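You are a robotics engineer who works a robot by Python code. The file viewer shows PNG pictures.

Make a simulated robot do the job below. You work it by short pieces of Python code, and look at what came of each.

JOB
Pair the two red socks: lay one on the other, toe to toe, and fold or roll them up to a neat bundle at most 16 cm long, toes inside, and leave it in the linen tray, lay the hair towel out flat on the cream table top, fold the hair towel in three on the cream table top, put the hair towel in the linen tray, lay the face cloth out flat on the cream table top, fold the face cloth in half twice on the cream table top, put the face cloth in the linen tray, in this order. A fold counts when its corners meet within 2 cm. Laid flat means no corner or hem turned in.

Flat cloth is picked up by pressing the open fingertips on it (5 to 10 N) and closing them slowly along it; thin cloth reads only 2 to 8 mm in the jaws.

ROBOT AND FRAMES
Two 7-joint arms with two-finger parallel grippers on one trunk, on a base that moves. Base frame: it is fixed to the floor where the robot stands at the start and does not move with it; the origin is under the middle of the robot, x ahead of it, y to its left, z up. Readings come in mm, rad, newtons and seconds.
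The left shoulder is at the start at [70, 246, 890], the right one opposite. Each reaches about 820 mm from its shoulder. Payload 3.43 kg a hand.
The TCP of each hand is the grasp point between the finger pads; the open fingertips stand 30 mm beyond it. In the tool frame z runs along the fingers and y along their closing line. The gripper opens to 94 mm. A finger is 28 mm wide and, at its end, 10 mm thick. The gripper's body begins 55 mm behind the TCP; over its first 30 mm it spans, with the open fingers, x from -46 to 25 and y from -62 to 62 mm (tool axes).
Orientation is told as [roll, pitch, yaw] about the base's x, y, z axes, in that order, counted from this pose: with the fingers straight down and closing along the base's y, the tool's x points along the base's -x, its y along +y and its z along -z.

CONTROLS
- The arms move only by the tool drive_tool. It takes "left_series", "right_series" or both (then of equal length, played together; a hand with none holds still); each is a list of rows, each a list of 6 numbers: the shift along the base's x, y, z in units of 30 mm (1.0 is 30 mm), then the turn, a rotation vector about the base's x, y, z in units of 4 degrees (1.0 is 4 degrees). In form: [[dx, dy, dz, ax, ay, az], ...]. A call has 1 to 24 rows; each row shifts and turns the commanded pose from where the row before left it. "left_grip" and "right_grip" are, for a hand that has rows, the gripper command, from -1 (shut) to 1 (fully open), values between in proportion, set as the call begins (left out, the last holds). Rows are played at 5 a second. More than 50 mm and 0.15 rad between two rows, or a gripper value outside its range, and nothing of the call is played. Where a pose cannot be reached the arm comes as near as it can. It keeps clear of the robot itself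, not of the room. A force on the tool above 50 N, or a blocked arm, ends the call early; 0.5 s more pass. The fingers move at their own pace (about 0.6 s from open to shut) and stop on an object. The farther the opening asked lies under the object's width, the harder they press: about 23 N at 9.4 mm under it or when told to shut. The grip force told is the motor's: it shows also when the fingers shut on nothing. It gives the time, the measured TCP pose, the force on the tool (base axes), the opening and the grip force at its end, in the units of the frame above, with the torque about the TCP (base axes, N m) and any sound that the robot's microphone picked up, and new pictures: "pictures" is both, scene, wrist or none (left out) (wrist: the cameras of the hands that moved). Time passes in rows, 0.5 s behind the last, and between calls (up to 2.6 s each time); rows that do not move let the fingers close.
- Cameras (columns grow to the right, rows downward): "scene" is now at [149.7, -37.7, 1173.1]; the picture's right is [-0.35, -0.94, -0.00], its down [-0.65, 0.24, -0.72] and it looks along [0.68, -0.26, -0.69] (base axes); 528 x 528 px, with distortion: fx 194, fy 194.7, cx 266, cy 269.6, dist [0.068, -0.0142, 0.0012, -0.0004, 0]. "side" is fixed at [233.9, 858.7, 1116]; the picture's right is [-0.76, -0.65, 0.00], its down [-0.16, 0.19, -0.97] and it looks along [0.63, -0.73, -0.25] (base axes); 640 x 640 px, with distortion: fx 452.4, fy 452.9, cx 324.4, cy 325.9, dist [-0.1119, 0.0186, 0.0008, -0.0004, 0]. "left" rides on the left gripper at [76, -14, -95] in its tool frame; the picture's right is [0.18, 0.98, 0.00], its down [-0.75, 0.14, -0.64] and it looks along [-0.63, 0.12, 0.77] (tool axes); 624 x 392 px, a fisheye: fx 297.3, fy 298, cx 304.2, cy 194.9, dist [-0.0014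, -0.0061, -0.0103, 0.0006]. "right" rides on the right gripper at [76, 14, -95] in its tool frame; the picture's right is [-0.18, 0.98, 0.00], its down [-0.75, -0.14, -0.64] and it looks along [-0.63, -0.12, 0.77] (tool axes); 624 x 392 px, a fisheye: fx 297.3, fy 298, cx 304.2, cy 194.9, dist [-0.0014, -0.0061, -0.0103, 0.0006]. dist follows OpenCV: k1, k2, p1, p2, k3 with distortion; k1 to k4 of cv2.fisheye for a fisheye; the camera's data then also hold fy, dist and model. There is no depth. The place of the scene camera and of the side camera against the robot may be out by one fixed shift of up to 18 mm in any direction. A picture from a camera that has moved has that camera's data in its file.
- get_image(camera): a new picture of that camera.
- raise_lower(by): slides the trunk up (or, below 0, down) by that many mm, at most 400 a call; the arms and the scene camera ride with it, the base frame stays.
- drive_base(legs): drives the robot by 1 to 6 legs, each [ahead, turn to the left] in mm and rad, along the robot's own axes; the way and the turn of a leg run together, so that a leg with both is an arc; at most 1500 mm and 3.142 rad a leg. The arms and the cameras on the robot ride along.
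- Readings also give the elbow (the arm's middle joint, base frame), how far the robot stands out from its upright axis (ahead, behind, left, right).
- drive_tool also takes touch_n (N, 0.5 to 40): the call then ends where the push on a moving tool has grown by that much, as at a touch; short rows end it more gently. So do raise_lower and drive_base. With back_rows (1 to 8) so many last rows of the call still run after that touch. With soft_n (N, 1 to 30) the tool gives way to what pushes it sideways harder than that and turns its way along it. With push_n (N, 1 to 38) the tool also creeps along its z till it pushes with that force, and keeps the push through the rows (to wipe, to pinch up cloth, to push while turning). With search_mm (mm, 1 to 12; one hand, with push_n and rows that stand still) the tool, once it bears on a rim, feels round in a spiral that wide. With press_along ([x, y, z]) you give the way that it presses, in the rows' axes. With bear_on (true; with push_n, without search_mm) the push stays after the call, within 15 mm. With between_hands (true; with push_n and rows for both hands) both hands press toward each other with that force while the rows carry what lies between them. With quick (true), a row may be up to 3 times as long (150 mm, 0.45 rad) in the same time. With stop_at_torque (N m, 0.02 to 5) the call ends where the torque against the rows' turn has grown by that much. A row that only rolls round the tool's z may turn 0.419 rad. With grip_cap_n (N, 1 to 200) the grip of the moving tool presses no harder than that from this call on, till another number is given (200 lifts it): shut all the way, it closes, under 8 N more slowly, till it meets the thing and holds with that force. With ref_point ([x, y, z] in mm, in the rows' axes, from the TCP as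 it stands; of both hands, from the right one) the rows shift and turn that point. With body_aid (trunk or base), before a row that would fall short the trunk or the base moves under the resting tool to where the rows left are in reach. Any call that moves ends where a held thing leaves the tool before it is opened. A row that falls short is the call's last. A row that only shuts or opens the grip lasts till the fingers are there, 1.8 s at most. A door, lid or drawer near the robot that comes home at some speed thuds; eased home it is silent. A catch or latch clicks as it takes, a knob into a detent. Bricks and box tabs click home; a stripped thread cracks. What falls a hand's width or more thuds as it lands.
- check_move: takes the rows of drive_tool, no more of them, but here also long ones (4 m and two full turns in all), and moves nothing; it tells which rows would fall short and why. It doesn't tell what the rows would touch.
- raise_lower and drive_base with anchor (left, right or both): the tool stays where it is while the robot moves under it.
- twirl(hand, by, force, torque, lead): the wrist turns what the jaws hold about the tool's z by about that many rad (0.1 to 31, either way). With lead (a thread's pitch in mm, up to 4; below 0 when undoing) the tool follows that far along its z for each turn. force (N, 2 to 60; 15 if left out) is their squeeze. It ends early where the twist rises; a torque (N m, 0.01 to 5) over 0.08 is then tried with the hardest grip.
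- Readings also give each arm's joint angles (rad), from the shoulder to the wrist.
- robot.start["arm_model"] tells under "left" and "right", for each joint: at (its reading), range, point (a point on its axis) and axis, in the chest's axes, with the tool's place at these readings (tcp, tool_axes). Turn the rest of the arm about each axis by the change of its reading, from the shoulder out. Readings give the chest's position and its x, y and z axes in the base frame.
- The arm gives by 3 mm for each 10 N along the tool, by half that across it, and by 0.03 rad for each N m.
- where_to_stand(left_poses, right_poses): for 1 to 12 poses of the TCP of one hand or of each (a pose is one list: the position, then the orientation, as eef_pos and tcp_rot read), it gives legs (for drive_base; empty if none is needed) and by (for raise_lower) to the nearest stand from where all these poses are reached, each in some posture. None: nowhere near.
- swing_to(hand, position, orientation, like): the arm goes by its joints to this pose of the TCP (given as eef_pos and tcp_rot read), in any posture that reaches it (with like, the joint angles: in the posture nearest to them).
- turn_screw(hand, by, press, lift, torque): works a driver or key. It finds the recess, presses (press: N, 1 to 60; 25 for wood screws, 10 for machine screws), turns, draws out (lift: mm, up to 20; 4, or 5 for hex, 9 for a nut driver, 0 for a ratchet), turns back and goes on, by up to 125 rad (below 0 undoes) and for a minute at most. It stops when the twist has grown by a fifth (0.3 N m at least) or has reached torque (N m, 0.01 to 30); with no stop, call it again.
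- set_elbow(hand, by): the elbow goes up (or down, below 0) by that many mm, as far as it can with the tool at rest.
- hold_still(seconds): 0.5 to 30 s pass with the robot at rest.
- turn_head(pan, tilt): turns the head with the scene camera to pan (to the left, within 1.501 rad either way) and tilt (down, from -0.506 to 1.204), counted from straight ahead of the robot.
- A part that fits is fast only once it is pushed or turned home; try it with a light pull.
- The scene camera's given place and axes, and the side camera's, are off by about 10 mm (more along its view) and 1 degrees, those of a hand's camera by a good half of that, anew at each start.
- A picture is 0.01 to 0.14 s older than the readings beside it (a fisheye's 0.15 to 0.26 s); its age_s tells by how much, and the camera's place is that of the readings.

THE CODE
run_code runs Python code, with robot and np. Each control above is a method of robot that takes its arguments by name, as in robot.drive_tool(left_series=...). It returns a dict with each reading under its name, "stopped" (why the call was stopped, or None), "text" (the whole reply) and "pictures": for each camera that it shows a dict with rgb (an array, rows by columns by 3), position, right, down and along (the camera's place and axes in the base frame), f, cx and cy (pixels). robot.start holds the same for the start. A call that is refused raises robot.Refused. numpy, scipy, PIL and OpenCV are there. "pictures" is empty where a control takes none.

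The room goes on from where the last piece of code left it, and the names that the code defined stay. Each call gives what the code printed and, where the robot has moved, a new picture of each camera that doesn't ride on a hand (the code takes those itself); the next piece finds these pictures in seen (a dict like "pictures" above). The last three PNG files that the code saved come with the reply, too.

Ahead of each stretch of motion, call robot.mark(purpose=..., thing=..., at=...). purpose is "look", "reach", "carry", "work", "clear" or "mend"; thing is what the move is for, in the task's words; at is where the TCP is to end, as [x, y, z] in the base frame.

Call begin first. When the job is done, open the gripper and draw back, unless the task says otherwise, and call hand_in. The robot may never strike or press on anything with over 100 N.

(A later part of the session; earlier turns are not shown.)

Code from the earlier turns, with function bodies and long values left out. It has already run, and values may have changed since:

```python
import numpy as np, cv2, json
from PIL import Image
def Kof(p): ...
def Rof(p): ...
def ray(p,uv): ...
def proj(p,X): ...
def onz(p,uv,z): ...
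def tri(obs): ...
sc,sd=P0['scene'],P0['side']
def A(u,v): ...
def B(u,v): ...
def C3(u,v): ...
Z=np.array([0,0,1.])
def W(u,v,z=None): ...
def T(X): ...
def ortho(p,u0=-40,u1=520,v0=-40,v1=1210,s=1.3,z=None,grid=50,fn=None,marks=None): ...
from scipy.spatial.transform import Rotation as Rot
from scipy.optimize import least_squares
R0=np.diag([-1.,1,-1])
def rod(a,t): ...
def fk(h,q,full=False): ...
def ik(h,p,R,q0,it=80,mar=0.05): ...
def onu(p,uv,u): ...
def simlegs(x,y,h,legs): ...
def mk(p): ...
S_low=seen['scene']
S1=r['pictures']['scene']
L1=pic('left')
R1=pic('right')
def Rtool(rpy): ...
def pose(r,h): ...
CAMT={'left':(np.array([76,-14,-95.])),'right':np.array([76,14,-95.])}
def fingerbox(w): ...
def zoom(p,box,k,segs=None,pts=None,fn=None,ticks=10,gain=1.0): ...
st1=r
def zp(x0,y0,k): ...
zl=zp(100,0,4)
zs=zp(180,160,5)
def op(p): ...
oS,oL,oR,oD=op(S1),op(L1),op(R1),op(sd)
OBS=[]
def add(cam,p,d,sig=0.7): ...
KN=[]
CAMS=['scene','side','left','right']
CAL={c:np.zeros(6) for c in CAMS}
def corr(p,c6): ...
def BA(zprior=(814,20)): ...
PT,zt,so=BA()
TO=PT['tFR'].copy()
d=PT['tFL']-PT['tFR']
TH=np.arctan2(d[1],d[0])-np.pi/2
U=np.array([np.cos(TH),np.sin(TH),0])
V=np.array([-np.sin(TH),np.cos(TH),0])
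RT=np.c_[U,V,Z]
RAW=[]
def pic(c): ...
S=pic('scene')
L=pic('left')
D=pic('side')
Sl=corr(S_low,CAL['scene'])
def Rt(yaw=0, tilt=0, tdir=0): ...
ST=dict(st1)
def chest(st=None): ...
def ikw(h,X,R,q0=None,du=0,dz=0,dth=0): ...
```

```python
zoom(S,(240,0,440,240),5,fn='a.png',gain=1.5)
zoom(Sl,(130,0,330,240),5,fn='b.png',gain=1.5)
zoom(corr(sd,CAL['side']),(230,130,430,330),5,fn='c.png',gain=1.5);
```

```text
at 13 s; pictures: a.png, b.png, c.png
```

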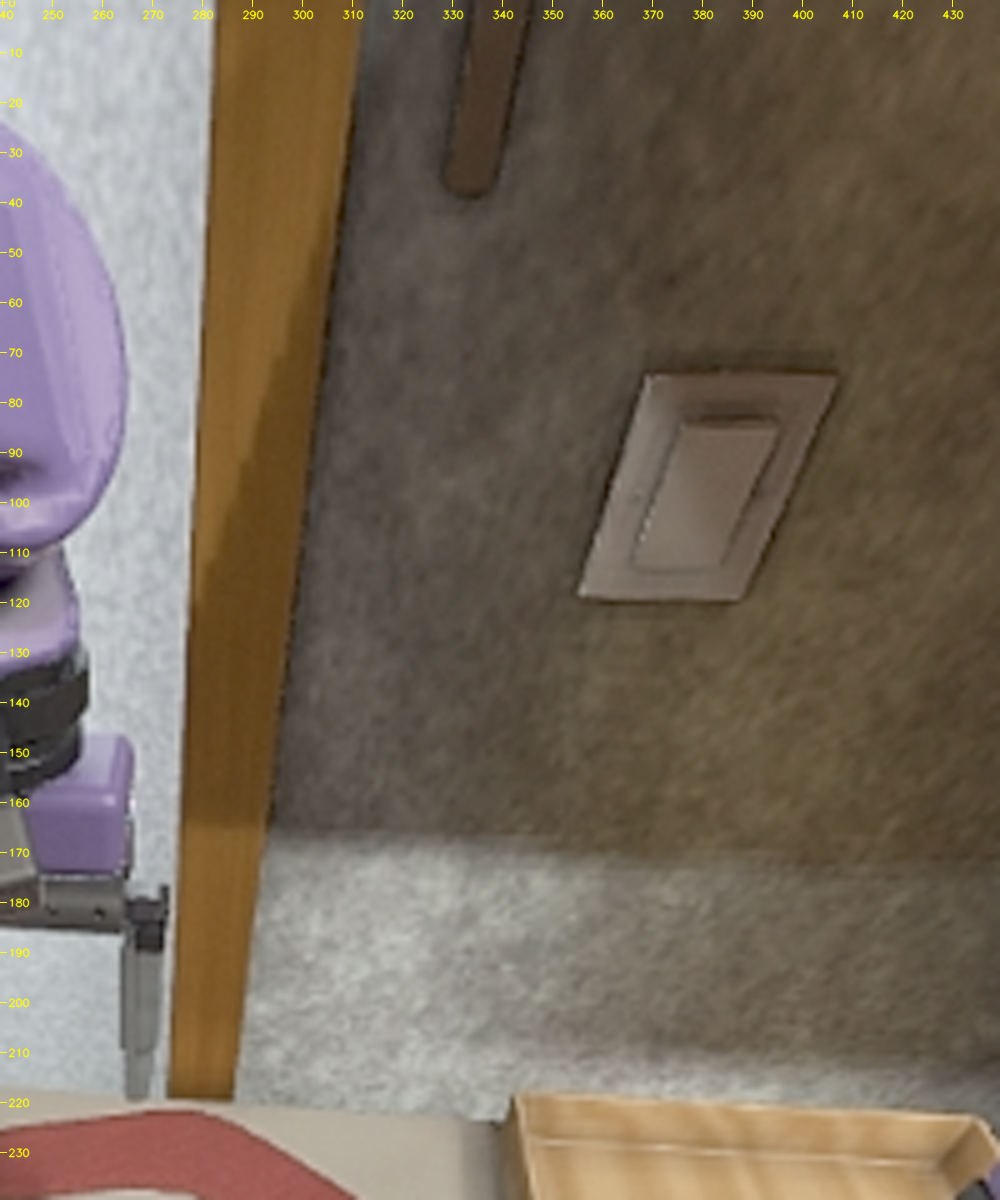

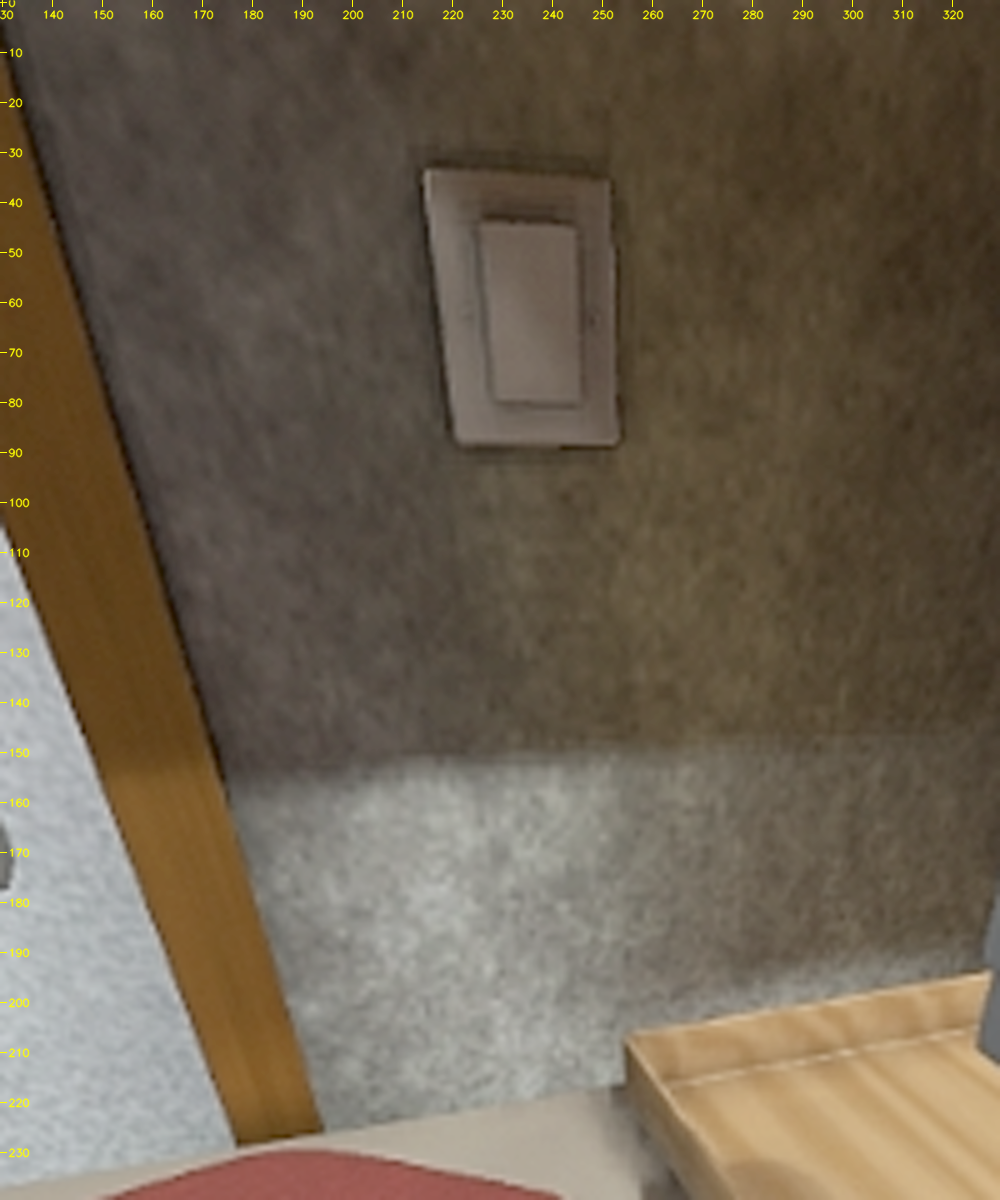

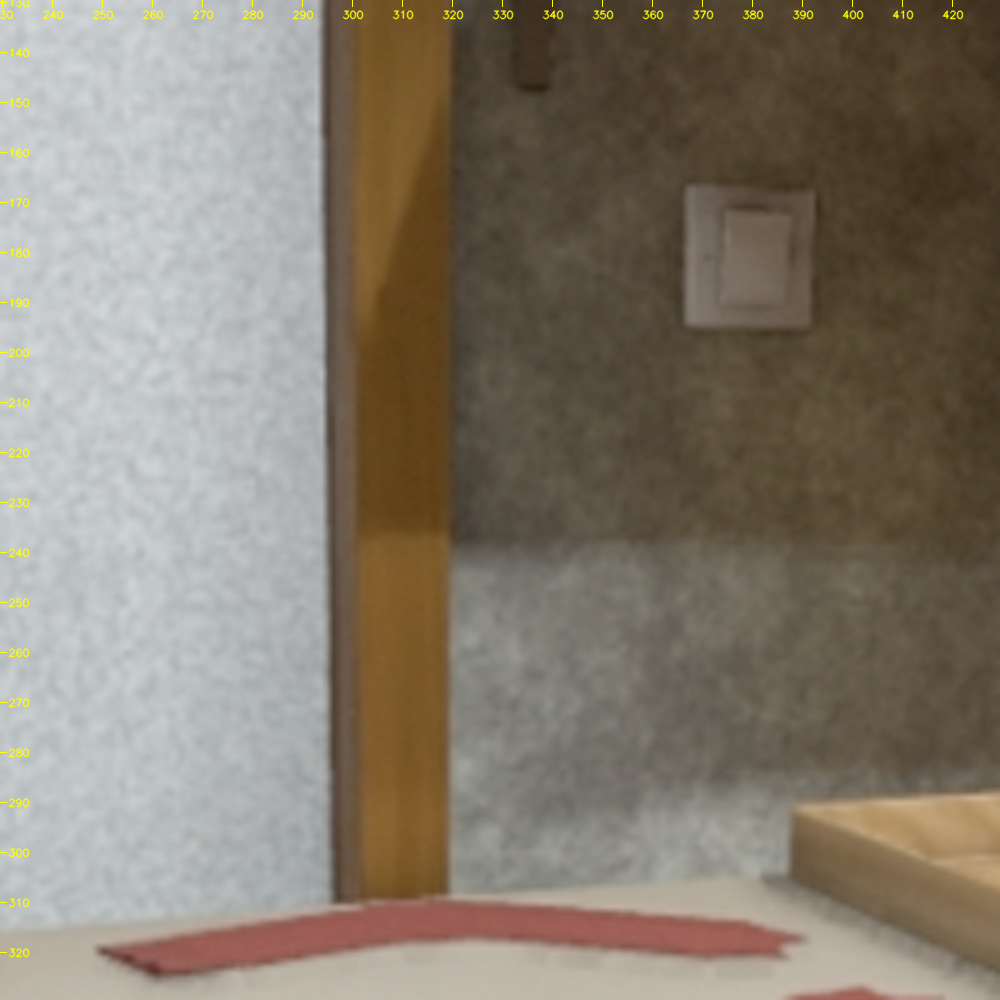

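```python
sdc=corr(sd,CAL['side'])
za,zb,zc=zp(240,0,5),zp(130,0,5),zp(230,130,5)
for a,b,c in (((579,596),(456,445),(690,326)),((836,376),(608,181),(814,192))):
    X,e=tri([(S,za(*a)),(Sl,zb(*b)),(sdc,zc(*c))]);print('switch',T(X).round(),np.round(e,1))
X,e=tri([(S,za(467,195)),(sdc,zc(532,90))]);print('bracket',T(X).round(),e)
X,e=tri([(S,za(272,828)),(Sl,zb(226,775)),(sdc,zc(449,537))]);print('post',T(X).round(),e)

def upd(r):
    for k,v in r.items():
        if k not in('pictures','text'): ST[k]=v
    return r
def cur(h): return pose(ST,h)
def yawof(h):
    R=RT.T@cur(h)[1];z=R[:,2];tilt=np.degrees(np.arccos(-z[2]));td=np.degrees(np.arctan2(z[1],z[0]))
    Ry=(RT.T@Rt(0,tilt,td)@R0.T).T@R@R0.T
    return np.degrees(np.arctan2(Ry[1,0],Ry[0,0])),tilt,td
def show(r=None):
    for h in ('left','right'):
        print(h[0].upper(),'uvz',T(ST[h+'_eef_pos']).round(1),'yaw,tilt,dir',np.round(yawof(h),1),'w',ST[h+'_grip_width'],'gf',ST[h+'_gripper_force'],'F',ST[h+'_wrist_force'],'q',np.round(ST[h+'_joint angles'],2),'elb',T(ST[h+'_elbow']).round())
    if r is not None:
        print('stopped:',r['stopped'],'clock',r.get('clock'))
        ex=[l for l in r['text'].split('\n') if not l.startswith(('left_','right_','clock','trunk tr','robot x','stands out','chest ','head pan'))]
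        if ex: print('\n'.join(ex))
# a key pose is (u,v,z,yaw,tilt_u,tilt_v): the fingers lean by the vector (tilt_u,tilt_v), in degrees
def Rk(k): return Rt(k[3],np.hypot(k[4],k[5]),np.degrees(np.arctan2(k[5],k[4])))
def key(h,near=0):
    y,t,d=yawof(h);y+=360*np.round((near-y)/360)
    return np.r_[T(ST[h+'_eef_pos']),y,t*np.cos(np.radians(d)),t*np.sin(np.radians(d))]
def K6(k): k=list(k);return np.array(k+[0]*(6-len(k)),float)
def rows_from(h,keys,start=None):
    p,R=start if start is not None else cur(h);rows=[]
    for k in keys:
        p2=W(*k[:3]);R2=Rk(k)
        rows.append([float(x) for x in np.r_[(p2-p)/30,np.degrees(Rot.from_matrix(R2@R.T).as_rotvec())/4]]);p,R=p2,R2
    return rows
def chk(left=None,right=None):
    kw={}
    if left is not None: kw['left_series']=rows_from('left',[K6(k) for k in left])
    if right is not None: kw['right_series']=rows_from('right',[K6(k) for k in right])
    r=robot.check_move(**kw);print(r['text']);return r
show()
r=chk(right=[(200,380,980,70),(290,460,900,144),(300,465,832,144),(280,465,1000,144),(220,460,1000,90),(160,458,900,35),(160,458,835,35)])
print(r.keys())
r=chk(left=[(300,760,950,17),(330,773,832,17),(300,770,1000,17),(240,770,1000,90),(108,770,900,161),(108,770,835,161)])
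r=chk(left=[(250,720,1000,-80),(300,760,950,-163),(330,773,832,-163),(300,770,1000,-163),(240,770,1000,-90),(108,770,900,-19),(108,770,835,-19)])
```

```text
switch [ 497.  418. 1146.] [0.6 0.8 0.4]
switch [ 499.  334. 1230.] [0.7 0.6 0.3]
bracket [ 502.  521. 1284.] [0.04520917594984962, 0.028500047950111154]
post [ 503.  570. 1015.] [0.2958036474650191, 1.7920113468241279, 1.2935738050825503]
L uvz [ 169.6  683.6 1097.8] yaw,tilt,dir [ 1.   0.1 91. ] w 93.7 gf 0.0 F [-0.4, -0.7, -0.9] q [ 2.75 -0.02  0.43  1.49  0.3  -1.52  0.9 ] elb [-131.  818. 1355.]
R uvz [  59.4  294.8 1047.7] yaw,tilt,dir [ 0.9  0.1 45.9] w 94.0 gf 0.1 F [-0.7, -0.1, 0.5] q [1.51 1.31 2.08 2.15 0.8  2.54 3.01] elb [-154.   72. 1109.]
every row is in reach
dict_keys(['stopped', 'text', 'every row is in reach', 'pictures'])
every row is in reach
every row is in reach
at 13 s; pictures: scene, side
```

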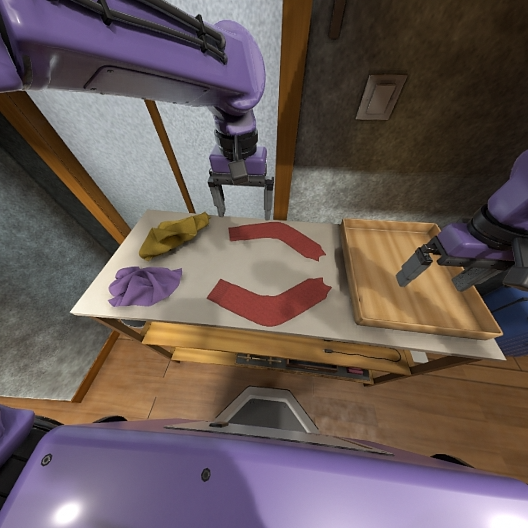

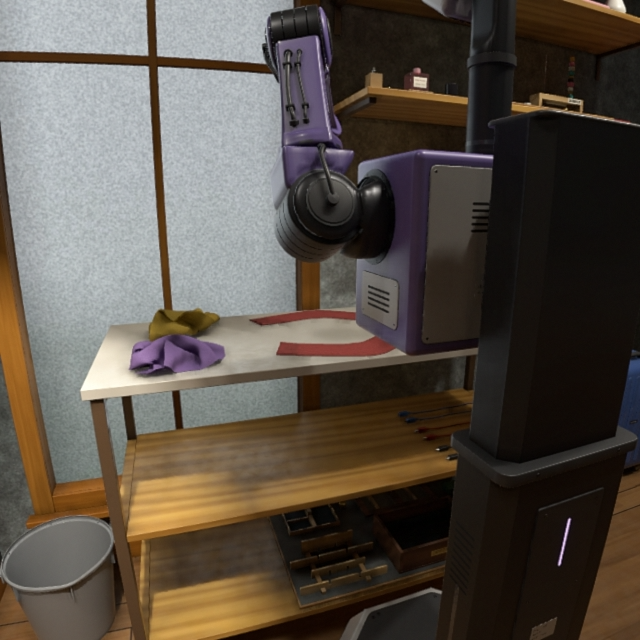

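```python
from scipy.interpolate import PchipInterpolator
def gcmd(w): return float(np.clip(2*w/94-1,-1,1))
def spline(k0,keys,step=35,rstep=7.5,n=None,ease=True):
    Kk=np.array([k0]+[K6(k) for k in keys])
    d=np.maximum(np.linalg.norm(np.diff(Kk[:,:3],axis=0),axis=1)/step,np.linalg.norm(np.diff(Kk[:,3:],axis=0),axis=1)/rstep)+1e-6
    s=np.r_[0,np.cumsum(d)];f=PchipInterpolator(s,Kk) if len(Kk)>2 else (lambda t:Kk[0]+np.outer(t/s[-1],Kk[1]-Kk[0]))
    return f,s[-1]
def prof(n):
    w=np.ones(n)
    if n>=4: w[0]=w[-1]=0.5
    if n>=10: w[0]=w[-1]=0.35;w[1]=w[-2]=0.75
    return np.cumsum(w)/w.sum()
def go(left=None,right=None,lg=None,rg=None,step=38,rstep=7.5,n=None,dry=False,quiet=False,still=0,raw=False,**kw):
    P={}
    for h,ks in (('left',left),('right',right)):
        if ks is not None:
            ks=[K6(k) for k in ks]
            P[h]=ks if raw else spline(key(h,ks[0][3]),ks,step,rstep)
    if raw: rows={h:rows_from(h,ks) for h,ks in P.items()}
    else:
        tot=max(v[1] for v in P.values());N=n or int(np.ceil(tot))+(2 if tot>7 else 1 if tot>2 else 0)
        while True:
            rows={h:rows_from(h,f(prof(N)*L_)) for h,(f,L_) in P.items()}
            a=np.vstack(list(rows.values()))
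            if np.linalg.norm(a[:,:3],axis=1).max()*30<49 and np.radians(4*np.linalg.norm(a[:,3:],axis=1).max())<0.148:break
            N+=1
    for h in rows: rows[h]+=[[0.]*6]*still
    N=len(next(iter(rows.values())))
    if dry:
        m=int(np.ceil(N/24));out={}
        for h,rw in rows.items():
            o=[]
            for i in range(0,N,m):
                ch=np.array(rw[i:i+m]);Rr=Rot.identity()
                for x in ch: Rr=Rot.from_rotvec(np.radians(4*x[3:]))*Rr
                o.append([float(x) for x in np.r_[ch[:,:3].sum(0),np.degrees(Rr.as_rotvec())/4]])
            out[h+'_series']=o
        r=robot.check_move(**out);print(N,'rows:',r['text']);return r
    nc=int(np.ceil(N/24));sz=int(np.ceil(N/nc))
    for i in range(0,N,sz):
        a={h+'_series':rw[i:i+sz] for h,rw in rows.items()}
        if i==0:
            if lg is not None:a['left_grip']=gcmd(lg)
            if rg is not None:a['right_grip']=gcmd(rg)
        r=upd(robot.drive_tool(**a,**kw))
        if r['stopped']:break
    if not quiet or r['stopped']: show(r)
    return r
def mark(purpose,thing,k): robot.mark(purpose=purpose,thing=thing,at=[float(round(x,1)) for x in W(*k[:3])])
mark('reach','red sock',(378,768,835))
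r=upd(robot.drive_base(legs=[[50.,float(TH+0.518)]]));show(r);print(T(list(r['robot x, y, heading'][:2])+[0]),np.degrees(r['robot x, y, heading'][2]-TH))
go(left=[(374,768,900,17)],right=[(230,410,1000,70),(312,474,900,144)],dry=True)
```

```text
L uvz [ 221.5  676.3 1099.6] yaw,tilt,dir [ 1.000e-01  1.000e-01 -1.533e+02] w 93.7 gf 0.1 F [-0.2, -0.2, -0.1] q [ 2.75 -0.02  0.43  1.49  0.3  -1.53  0.9 ] elb [ -80.  815. 1356.]
R uvz [ 106.3  289.2 1048.1] yaw,tilt,dir [ 0.2  0.1 90.2] w 94.0 gf 0.0 F [0.3, -1.0, -0.9] q [1.51 1.31 2.08 2.15 0.8  2.54 3.01] elb [-113.   67. 1108.]
stopped: None clock 14.4
[-284.34851674  587.60879973    0.        ] 0.22275856523384766
22 rows: every row is in reach
at 14 s; pictures: scene, side
```

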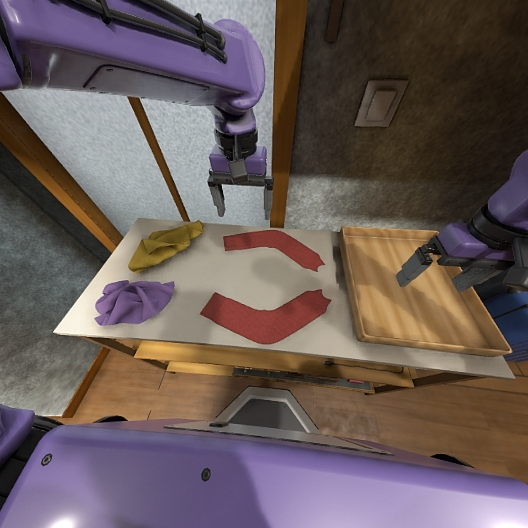

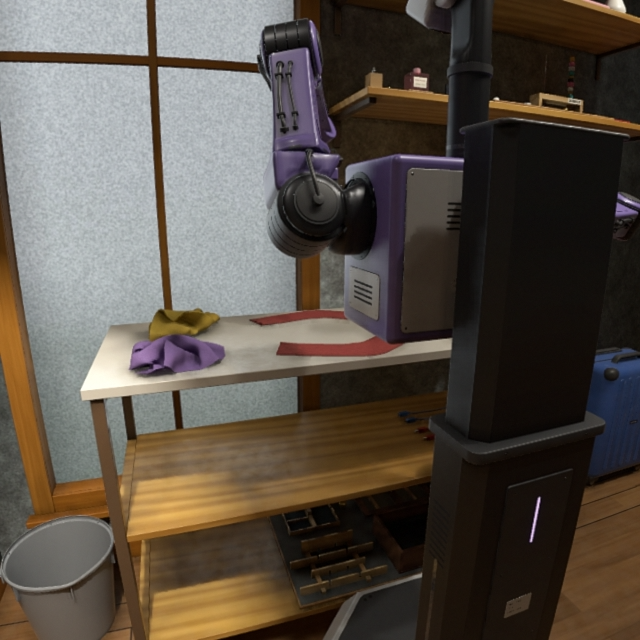

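```python
S2=pic('scene')
mark('reach','red sock',(374,768,870))
r=go(left=[(370,750,930,17),(376,766,872,17)],right=[(230,410,1000,70),(305,465,930,130),(314,476,872,144)],lg=70,rg=70)
L=pic('left');R=pic('right')
def tips(h,w=None,z=30):
    t,Rr=cur(h);w=ST[h+'_grip_width'] if w is None else w
    return np.array([T(t+Rr@np.array([x,s*y,z])) for s in(-1,1) for x in(-14,14) for y in(w/2,w/2+10)])
a=ortho(L,u0=270,u1=490,v0=640,v1=900,s=3,z=802,marks=tips('left'));b=ortho(R,u0=210,u1=430,v0=360,v1=620,s=3,z=802,marks=tips('right'))
Image.fromarray(np.hstack([a,b])).save('a.png')
Image.fromarray(np.vstack([L['rgb'],R['rgb']])).resize((1248,1568),Image.LANCZOS).save('b.png')
```

```text
L uvz [374.5 768.1 873. ] yaw,tilt,dir [16.7  0.2 73. ] w 70.1 gf 0.1 F [-0.1, -0.4, 0.8] q [ 1.95 -0.05  0.16  0.83  0.22 -1.32  0.83] elb [  67.  816. 1178.]
R uvz [312.5 476.3 871.5] yaw,tilt,dir [143.9   0.3 174.8] w 69.8 gf 0.1 F [-0.1, -0.1, 0.4] q [1.47 0.41 1.6  1.23 0.9  1.86 0.86] elb [  65.  251. 1074.]
stopped: None clock 19.3
left joints allow a turn about the tool's z of: [4.189, -2.269]
right joints allow a turn about the tool's z of: [2.793, -3.84]
at 19 s; pictures: scene, side, a.png, b.png
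```

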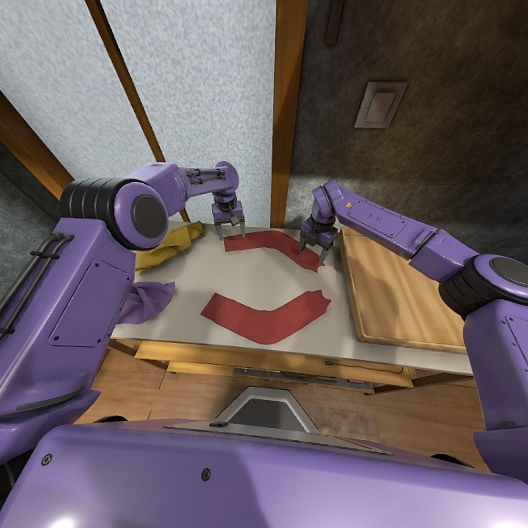

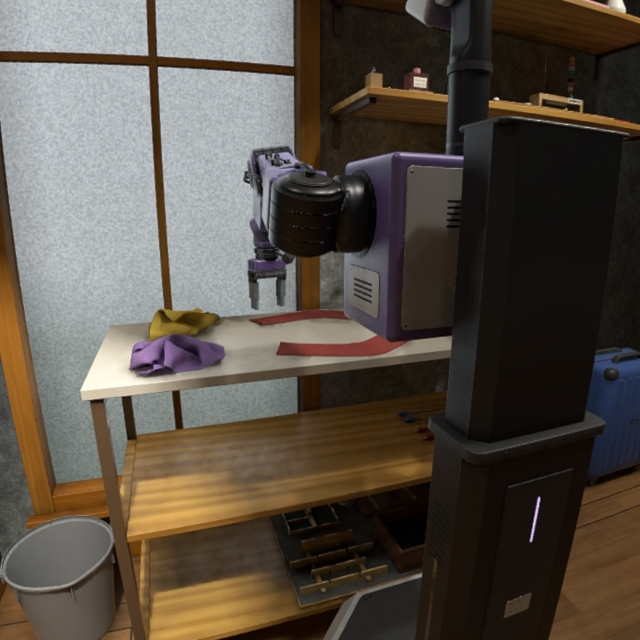

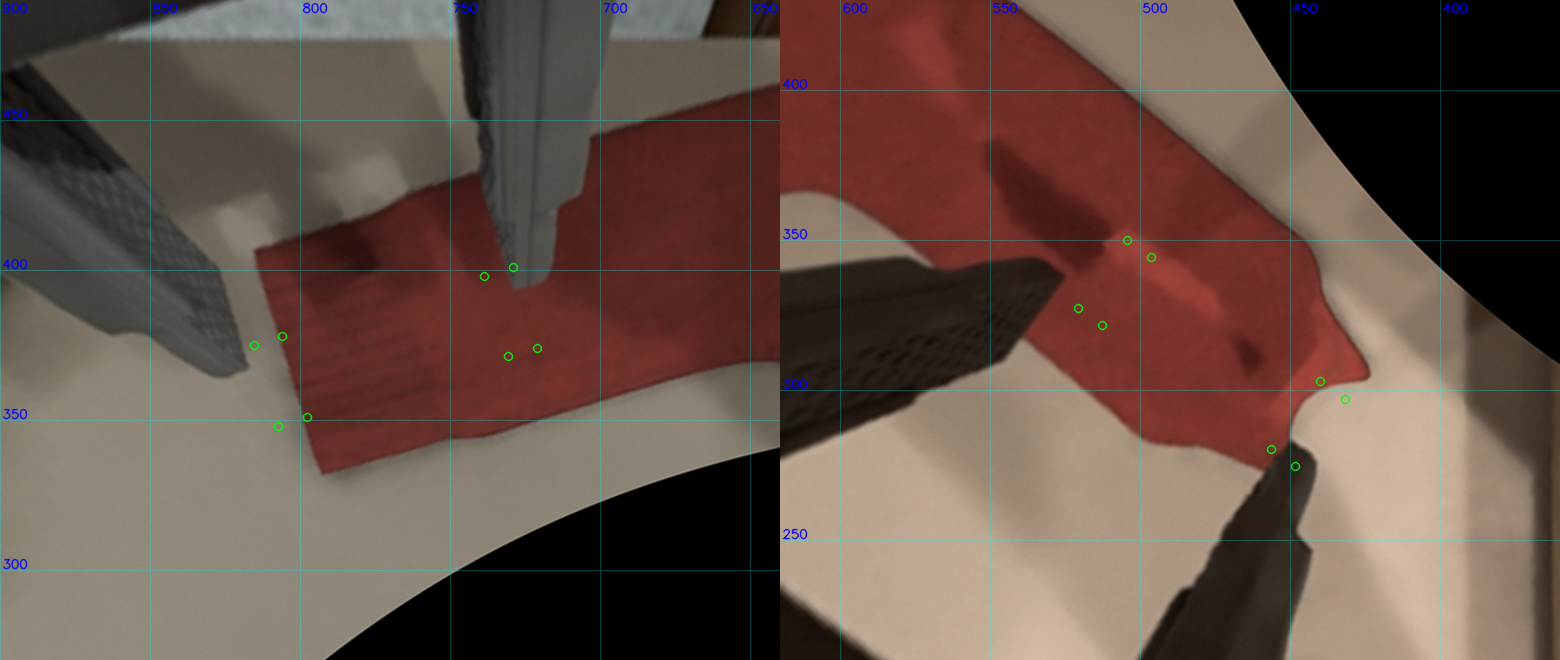

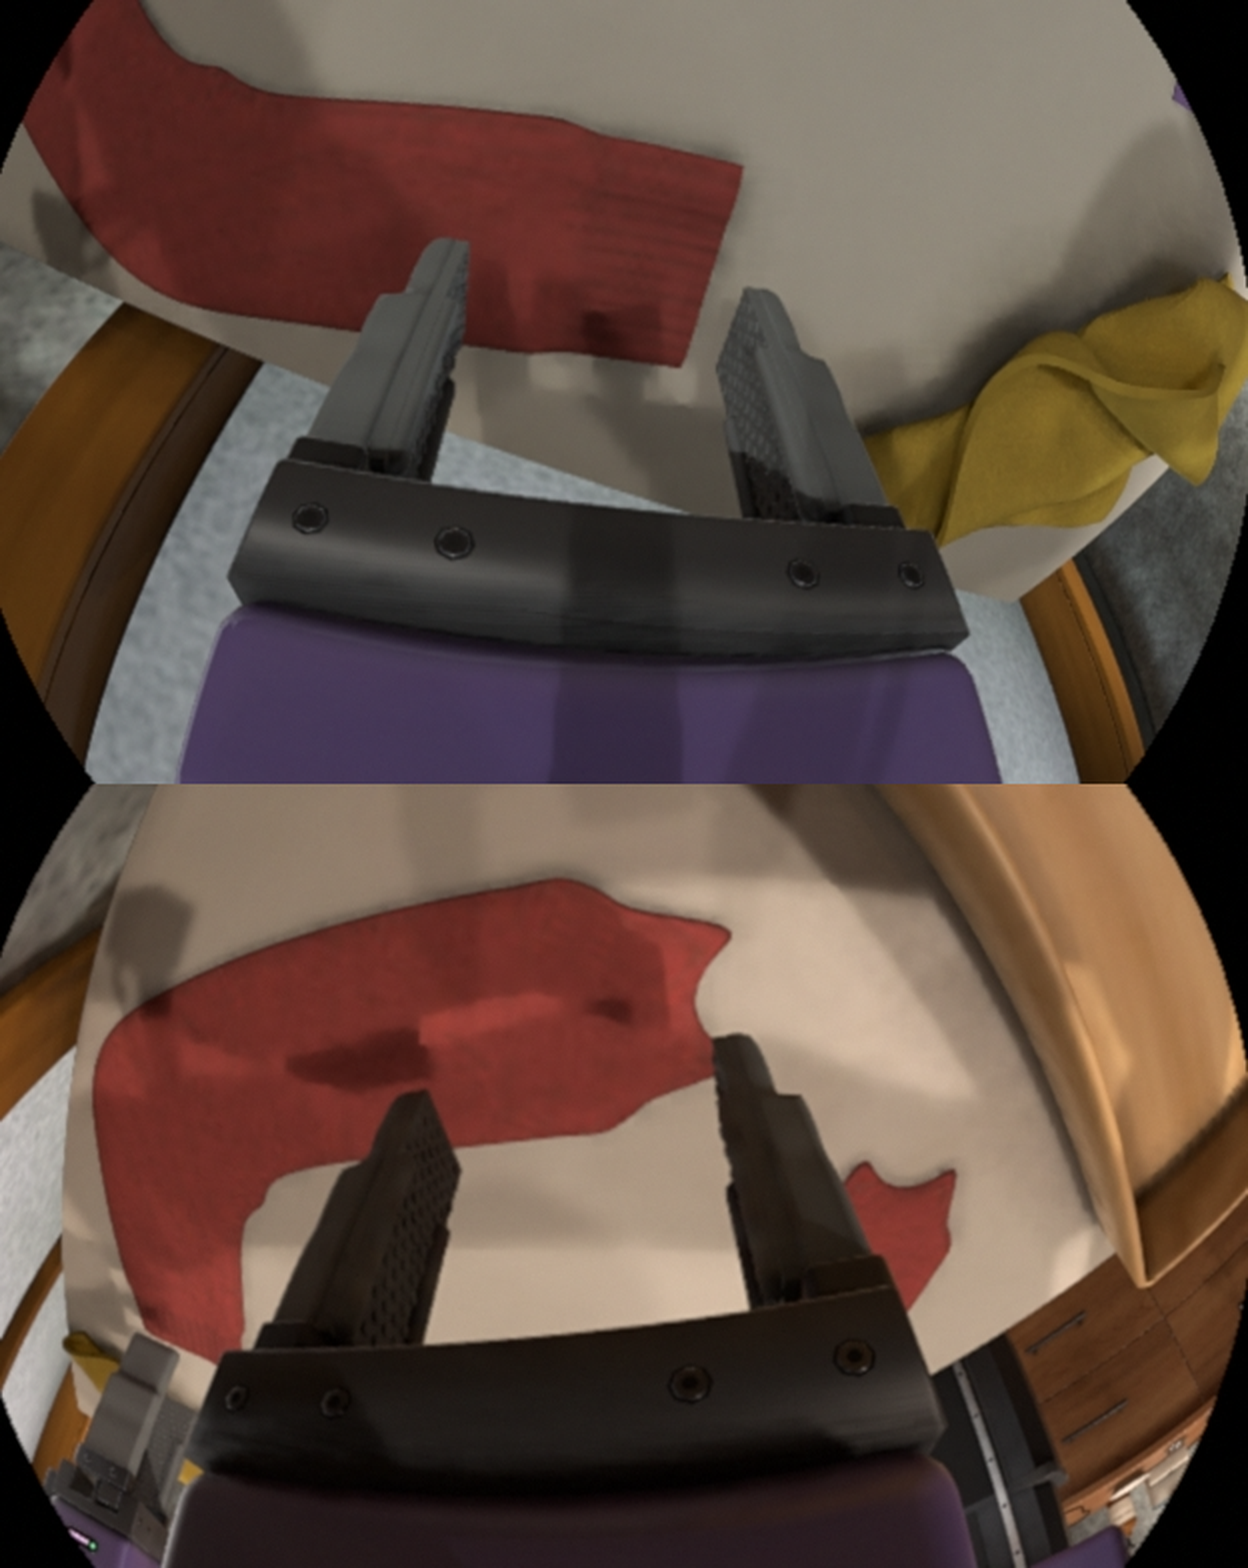

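```python
mark('reach','red sock',(381,763,832))
r=go(left=[(381,762,843,17)],right=[(320,479,850,144)],lg=60,rg=60)
r=upd(robot.drive_tool(left_series=[[0,0,-0.1,0,0,0]]*7,touch_n=3));show(r)
```

```text
L uvz [381.7 760.9 842.6] yaw,tilt,dir [17.2  0.2 93.1] w 60.0 gf 0.0 F [-0.1, -0.3, 0.4] q [ 1.84 -0.07  0.16  0.73  0.22 -1.32  0.84] elb [  71.  813. 1151.]
R uvz [319.1 478.9 849.3] yaw,tilt,dir [143.9   0.3  23. ] w 60.2 gf 0.0 F [0.4, -0.1, 0.4] q [1.44 0.38 1.6  1.17 0.89 1.81 0.86] elb [  65.  262. 1067.]
stopped: None clock 20.6
left joints allow a turn about the tool's z of: [4.189, -2.269]
right joints allow a turn about the tool's z of: [2.793, -3.84]
L uvz [382.3 760.  833.2] yaw,tilt,dir [17.2  0.2 93.1] w 60.0 gf 0.1 F [0.4, 0.9, 1.6] q [ 1.82 -0.07  0.15  0.71  0.22 -1.31  0.84] elb [  71.  807. 1147.]
R uvz [319.2 479.  849. ] yaw,tilt,dir [143.9   0.3  23. ] w 60.2 gf 0.0 F [0.2, 0.0, 0.3] q [1.44 0.38 1.6  1.17 0.89 1.81 0.86] elb [  64.  261. 1066.]
stopped: stopped in row 6 (left hand): the force on the tool changed by as much as was asked; the commanded pose now lies on the row's line, as far along as the tool got clock 22.3
left joints allow a turn about the tool's z of: [4.189, -2.269]
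stopped in row 6 (left hand): the force on the tool changed by as much as was asked; the commanded pose now lies on the row's line, as far along as the tool got
at 22 s; pictures: scene, side
```

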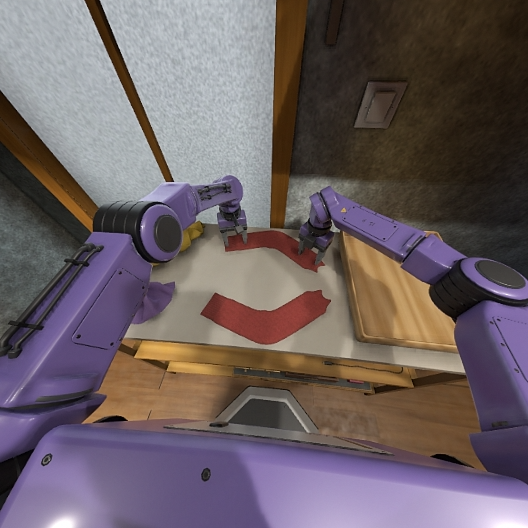

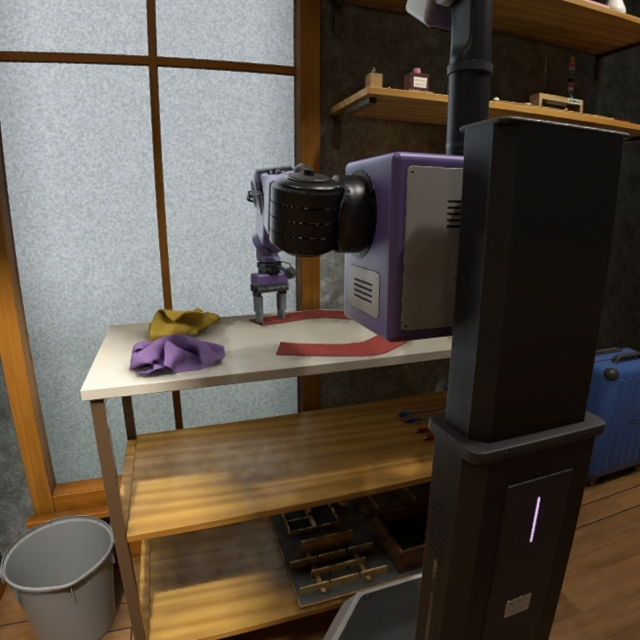

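```python
ZR=[0.]*6
r=upd(robot.drive_tool(left_series=[ZR]*3,push_n=7,bear_on=True));show(r)
r=upd(robot.drive_tool(left_series=[ZR]*6,left_grip=-1,push_n=7,grip_cap_n=22));show(r)
L=pic('left');R=pic('right')
Image.fromarray(np.vstack([L['rgb'],R['rgb']])).resize((1248,1568),Image.LANCZOS).save('b.png')
```

```text
L uvz [382.3 760.1 832.7] yaw,tilt,dir [17.2  0.3 70.3] w 60.0 gf 0.0 F [0.1, 0.2, 5.1] q [ 1.81 -0.07  0.15  0.7   0.22 -1.31  0.84] elb [  72.  811. 1142.]
R uvz [318.9 478.8 849.6] yaw,tilt,dir [143.9   0.3  23. ] w 60.2 gf 0.0 F [-0.4, -0.4, -0.1] q [1.44 0.38 1.6  1.17 0.89 1.81 0.86] elb [  63.  263. 1065.]
stopped: None clock 23.1
left joints allow a turn about the tool's z of: [4.189, -2.269]
L uvz [382.7 760.3 832.7] yaw,tilt,dir [ 17.5   0.2 107.5] w 4.4 gf 8.4 F [0.1, 0.4, 6.7] q [ 1.8  -0.07  0.16  0.69  0.22 -1.32  0.84] elb [  74.  810. 1141.]
R uvz [318.7 478.8 849.7] yaw,tilt,dir [143.9   0.3  23. ] w 60.2 gf 0.0 F [0.2, 0.6, -1.1] q [1.44 0.38 1.6  1.17 0.89 1.81 0.86] elb [  63.  263. 1065.]
stopped: None clock 29.3
left joints allow a turn about the tool's z of: [4.189, -2.269]
at 29 s; pictures: scene, side, b.png
```

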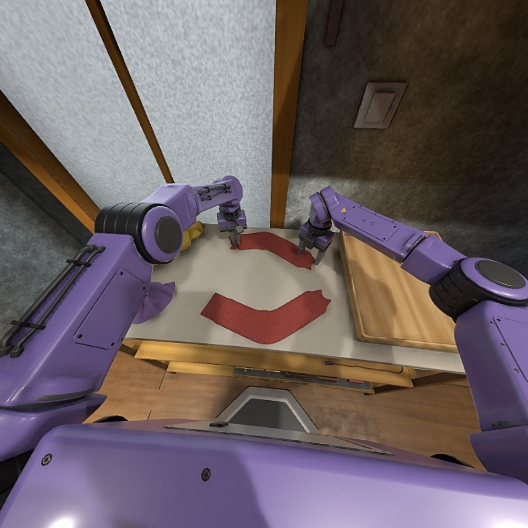

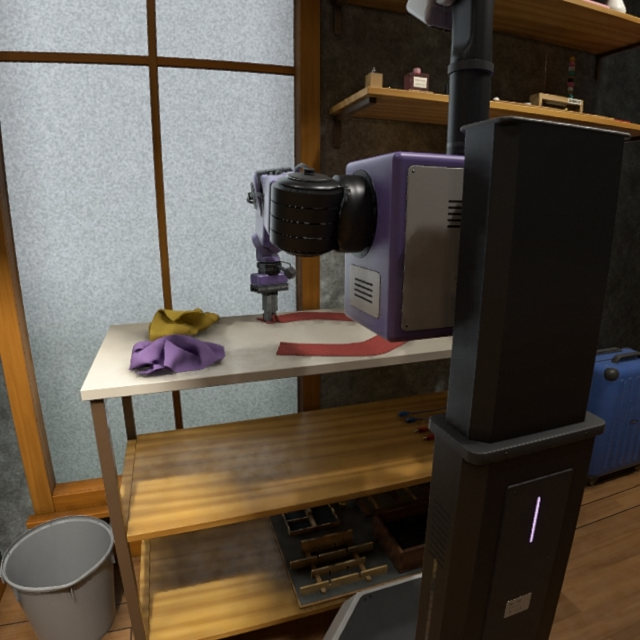

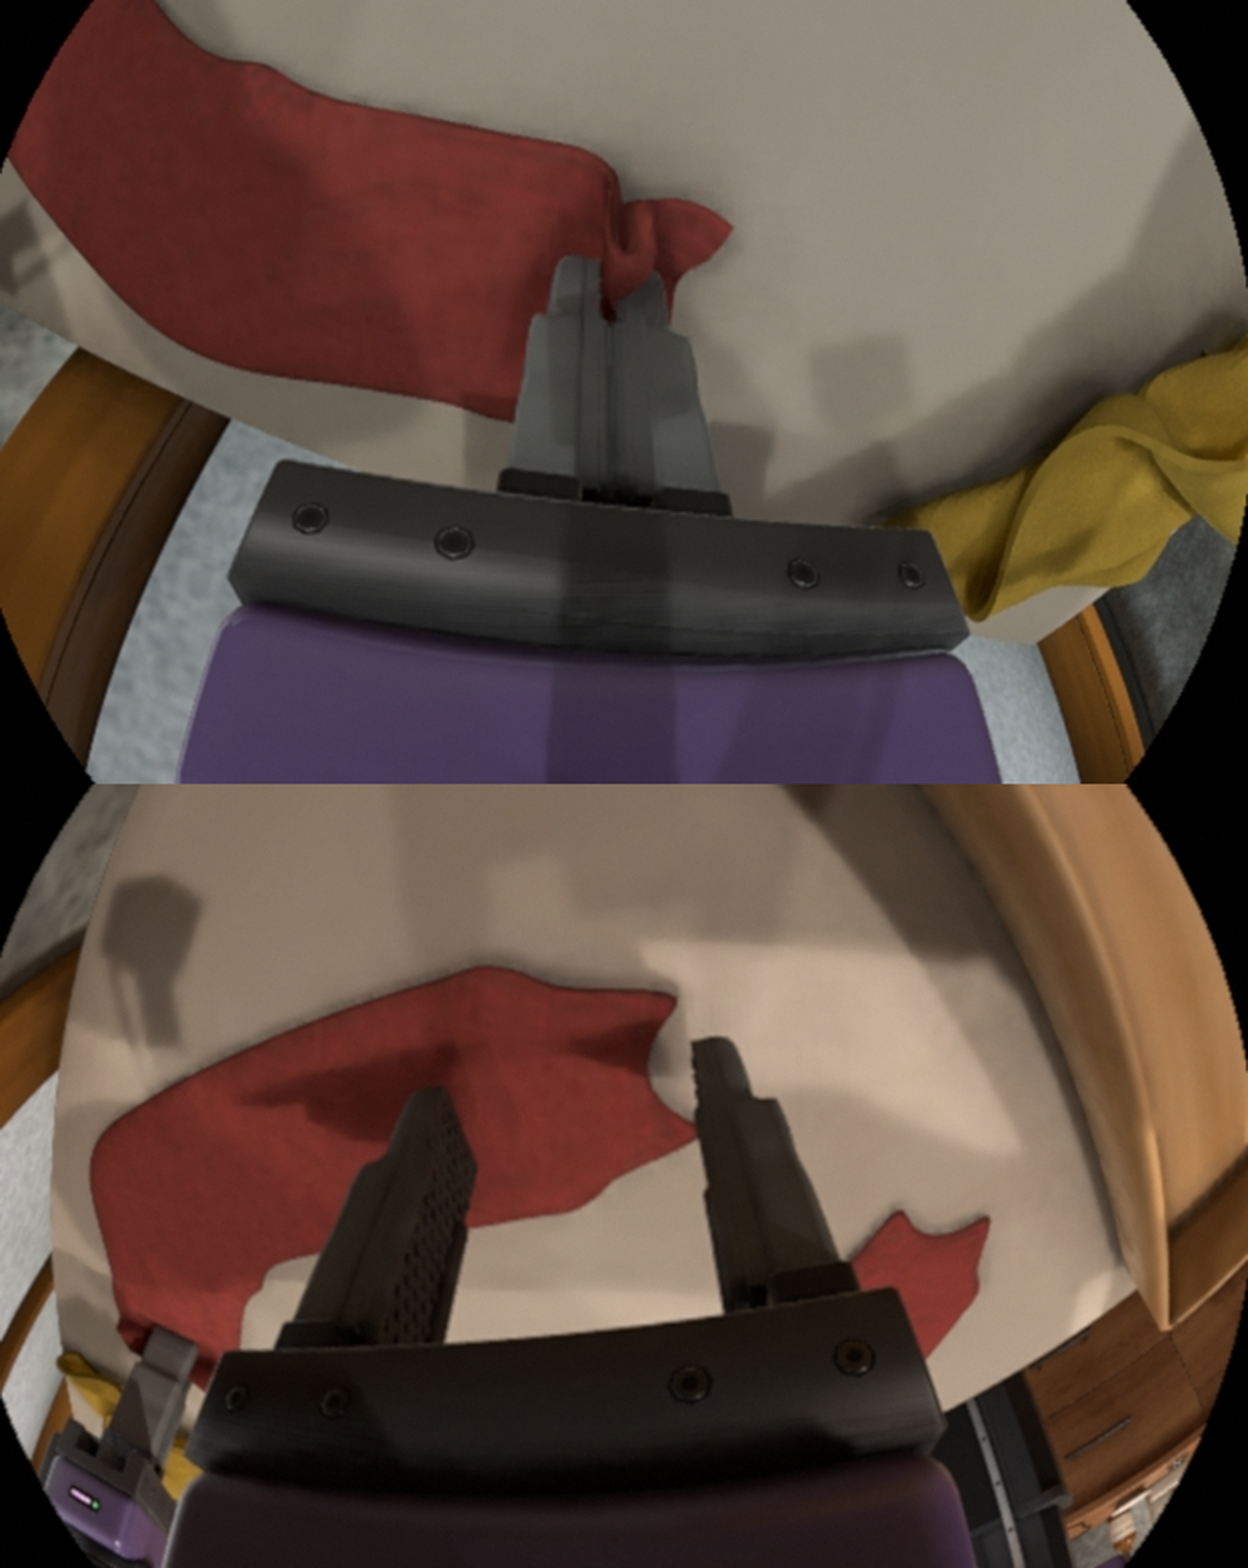

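```python
a=ortho(L,u0=270,u1=490,v0=640,v1=900,s=3,z=802,marks=tips('left'));b=ortho(R,u0=210,u1=430,v0=360,v1=620,s=3,z=802,marks=tips('right'))
Image.fromarray(np.hstack([a,b])).save('a.png')
ortho(S2,u0=-20,u1=260,v0=380,v1=850,s=3,z=802,fn='b.png');
```

```text
at 29 s; pictures: a.png, b.png
```

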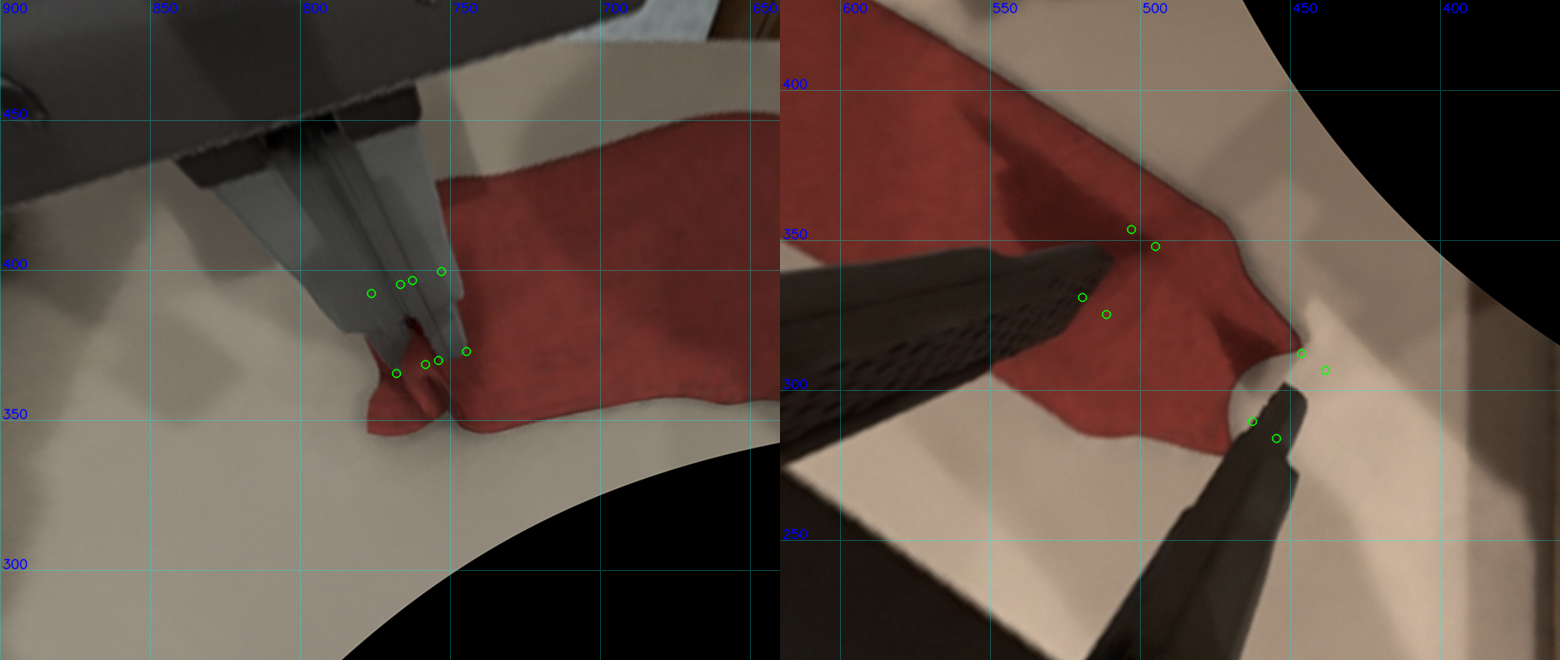

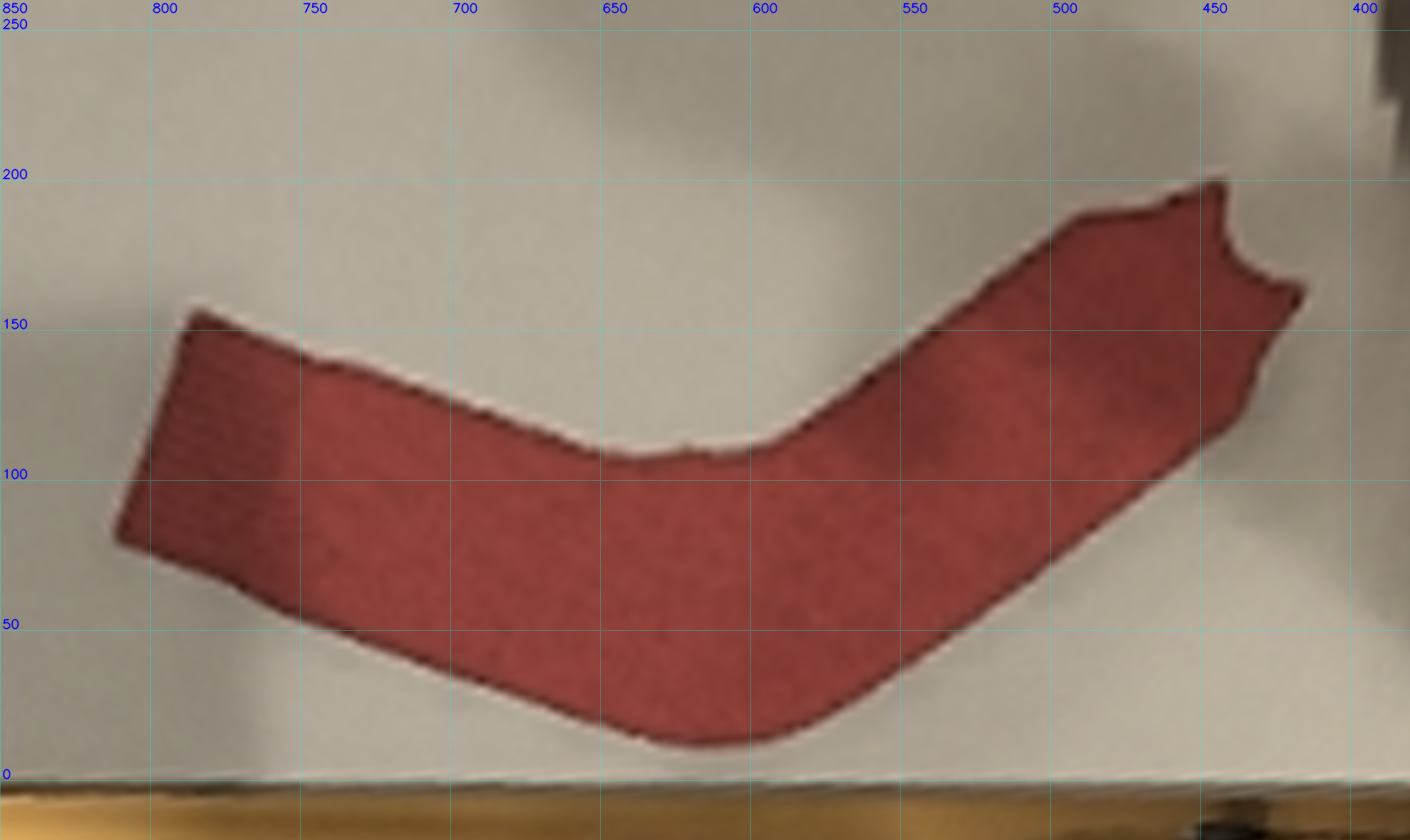

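```python
def pinch(h,push=7,down=8,both=False):
    hs=['left','right'] if both else [h]
    r=upd(robot.drive_tool(**{x+'_series':[[0,0,-0.1,0,0,0]]*down for x in hs},touch_n=2.5))
    print('touch',[T(ST[x+'_eef_pos']).round(1) for x in hs],[ST[x+'_wrist_force'] for x in hs],r['stopped'] is not None)
    r=upd(robot.drive_tool(**{x+'_series':[ZR]*3 for x in hs},push_n=push,bear_on=True))
    r=upd(robot.drive_tool(**{x+'_series':[ZR]*4 for x in hs},**{x+'_grip':-1 for x in hs},push_n=push,grip_cap_n=22));show(r)
    return r
mark('reach','red sock',(322,497,833))
r=go(left=[(386,733,862,17)],right=[(322,497,840,147)],rg=50,lg=0,step=12,grip_cap_n=200)
r=pinch('right')
def hands(fn='b.png',k=2):
    global L,R
    L=pic('left');R=pic('right')
    Image.fromarray(np.vstack([L['rgb'][:300],R['rgb'][:300]])).resize((624*k,600*k),Image.LANCZOS).save(fn)
hands()
```

```text
L uvz [383.8 732.4 857.9] yaw,tilt,dir [ 16.8   0.5 -46.6] w 4.1 gf 8.3 F [-0.4, -0.4, 0.8] q [ 1.84 -0.11  0.18  0.68  0.24 -1.38  0.89] elb [  70.  796. 1153.]
R uvz [322.8 496.8 840.5] yaw,tilt,dir [146.9   0.3  30.3] w 50.3 gf 0.0 F [0.4, -0.4, 0.5] q [1.42 0.32 1.59 1.11 0.9  1.79 0.82] elb [  67.  280. 1060.]
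stopped: None clock 30.8
left joints allow a turn about the tool's z of: [4.189, -2.269]
right joints allow a turn about the tool's z of: [2.793, -3.84]
touch [array([322.4, 496.4, 833.3])] [[0.5, -0.2, 0.9]] True
L uvz [383.2 732.7 858.4] yaw,tilt,dir [ 16.8   0.6 -49.2] w 4.1 gf 7.9 F [0.0, -0.2, 0.8] q [ 1.84 -0.11  0.18  0.68  0.24 -1.38  0.89] elb [  70.  796. 1153.]
R uvz [322.4 497.4 832.8] yaw,tilt,dir [147.    0.5  57. ] w 4.5 gf 22.8 F [-0.4, -0.2, 6.9] q [1.41 0.31 1.59 1.1  0.9  1.77 0.82] elb [  67.  278. 1057.]
stopped: None clock 35.6
right joints allow a turn about the tool's z of: [2.793, -3.84]
at 36 s; pictures: scene, side, b.png
```

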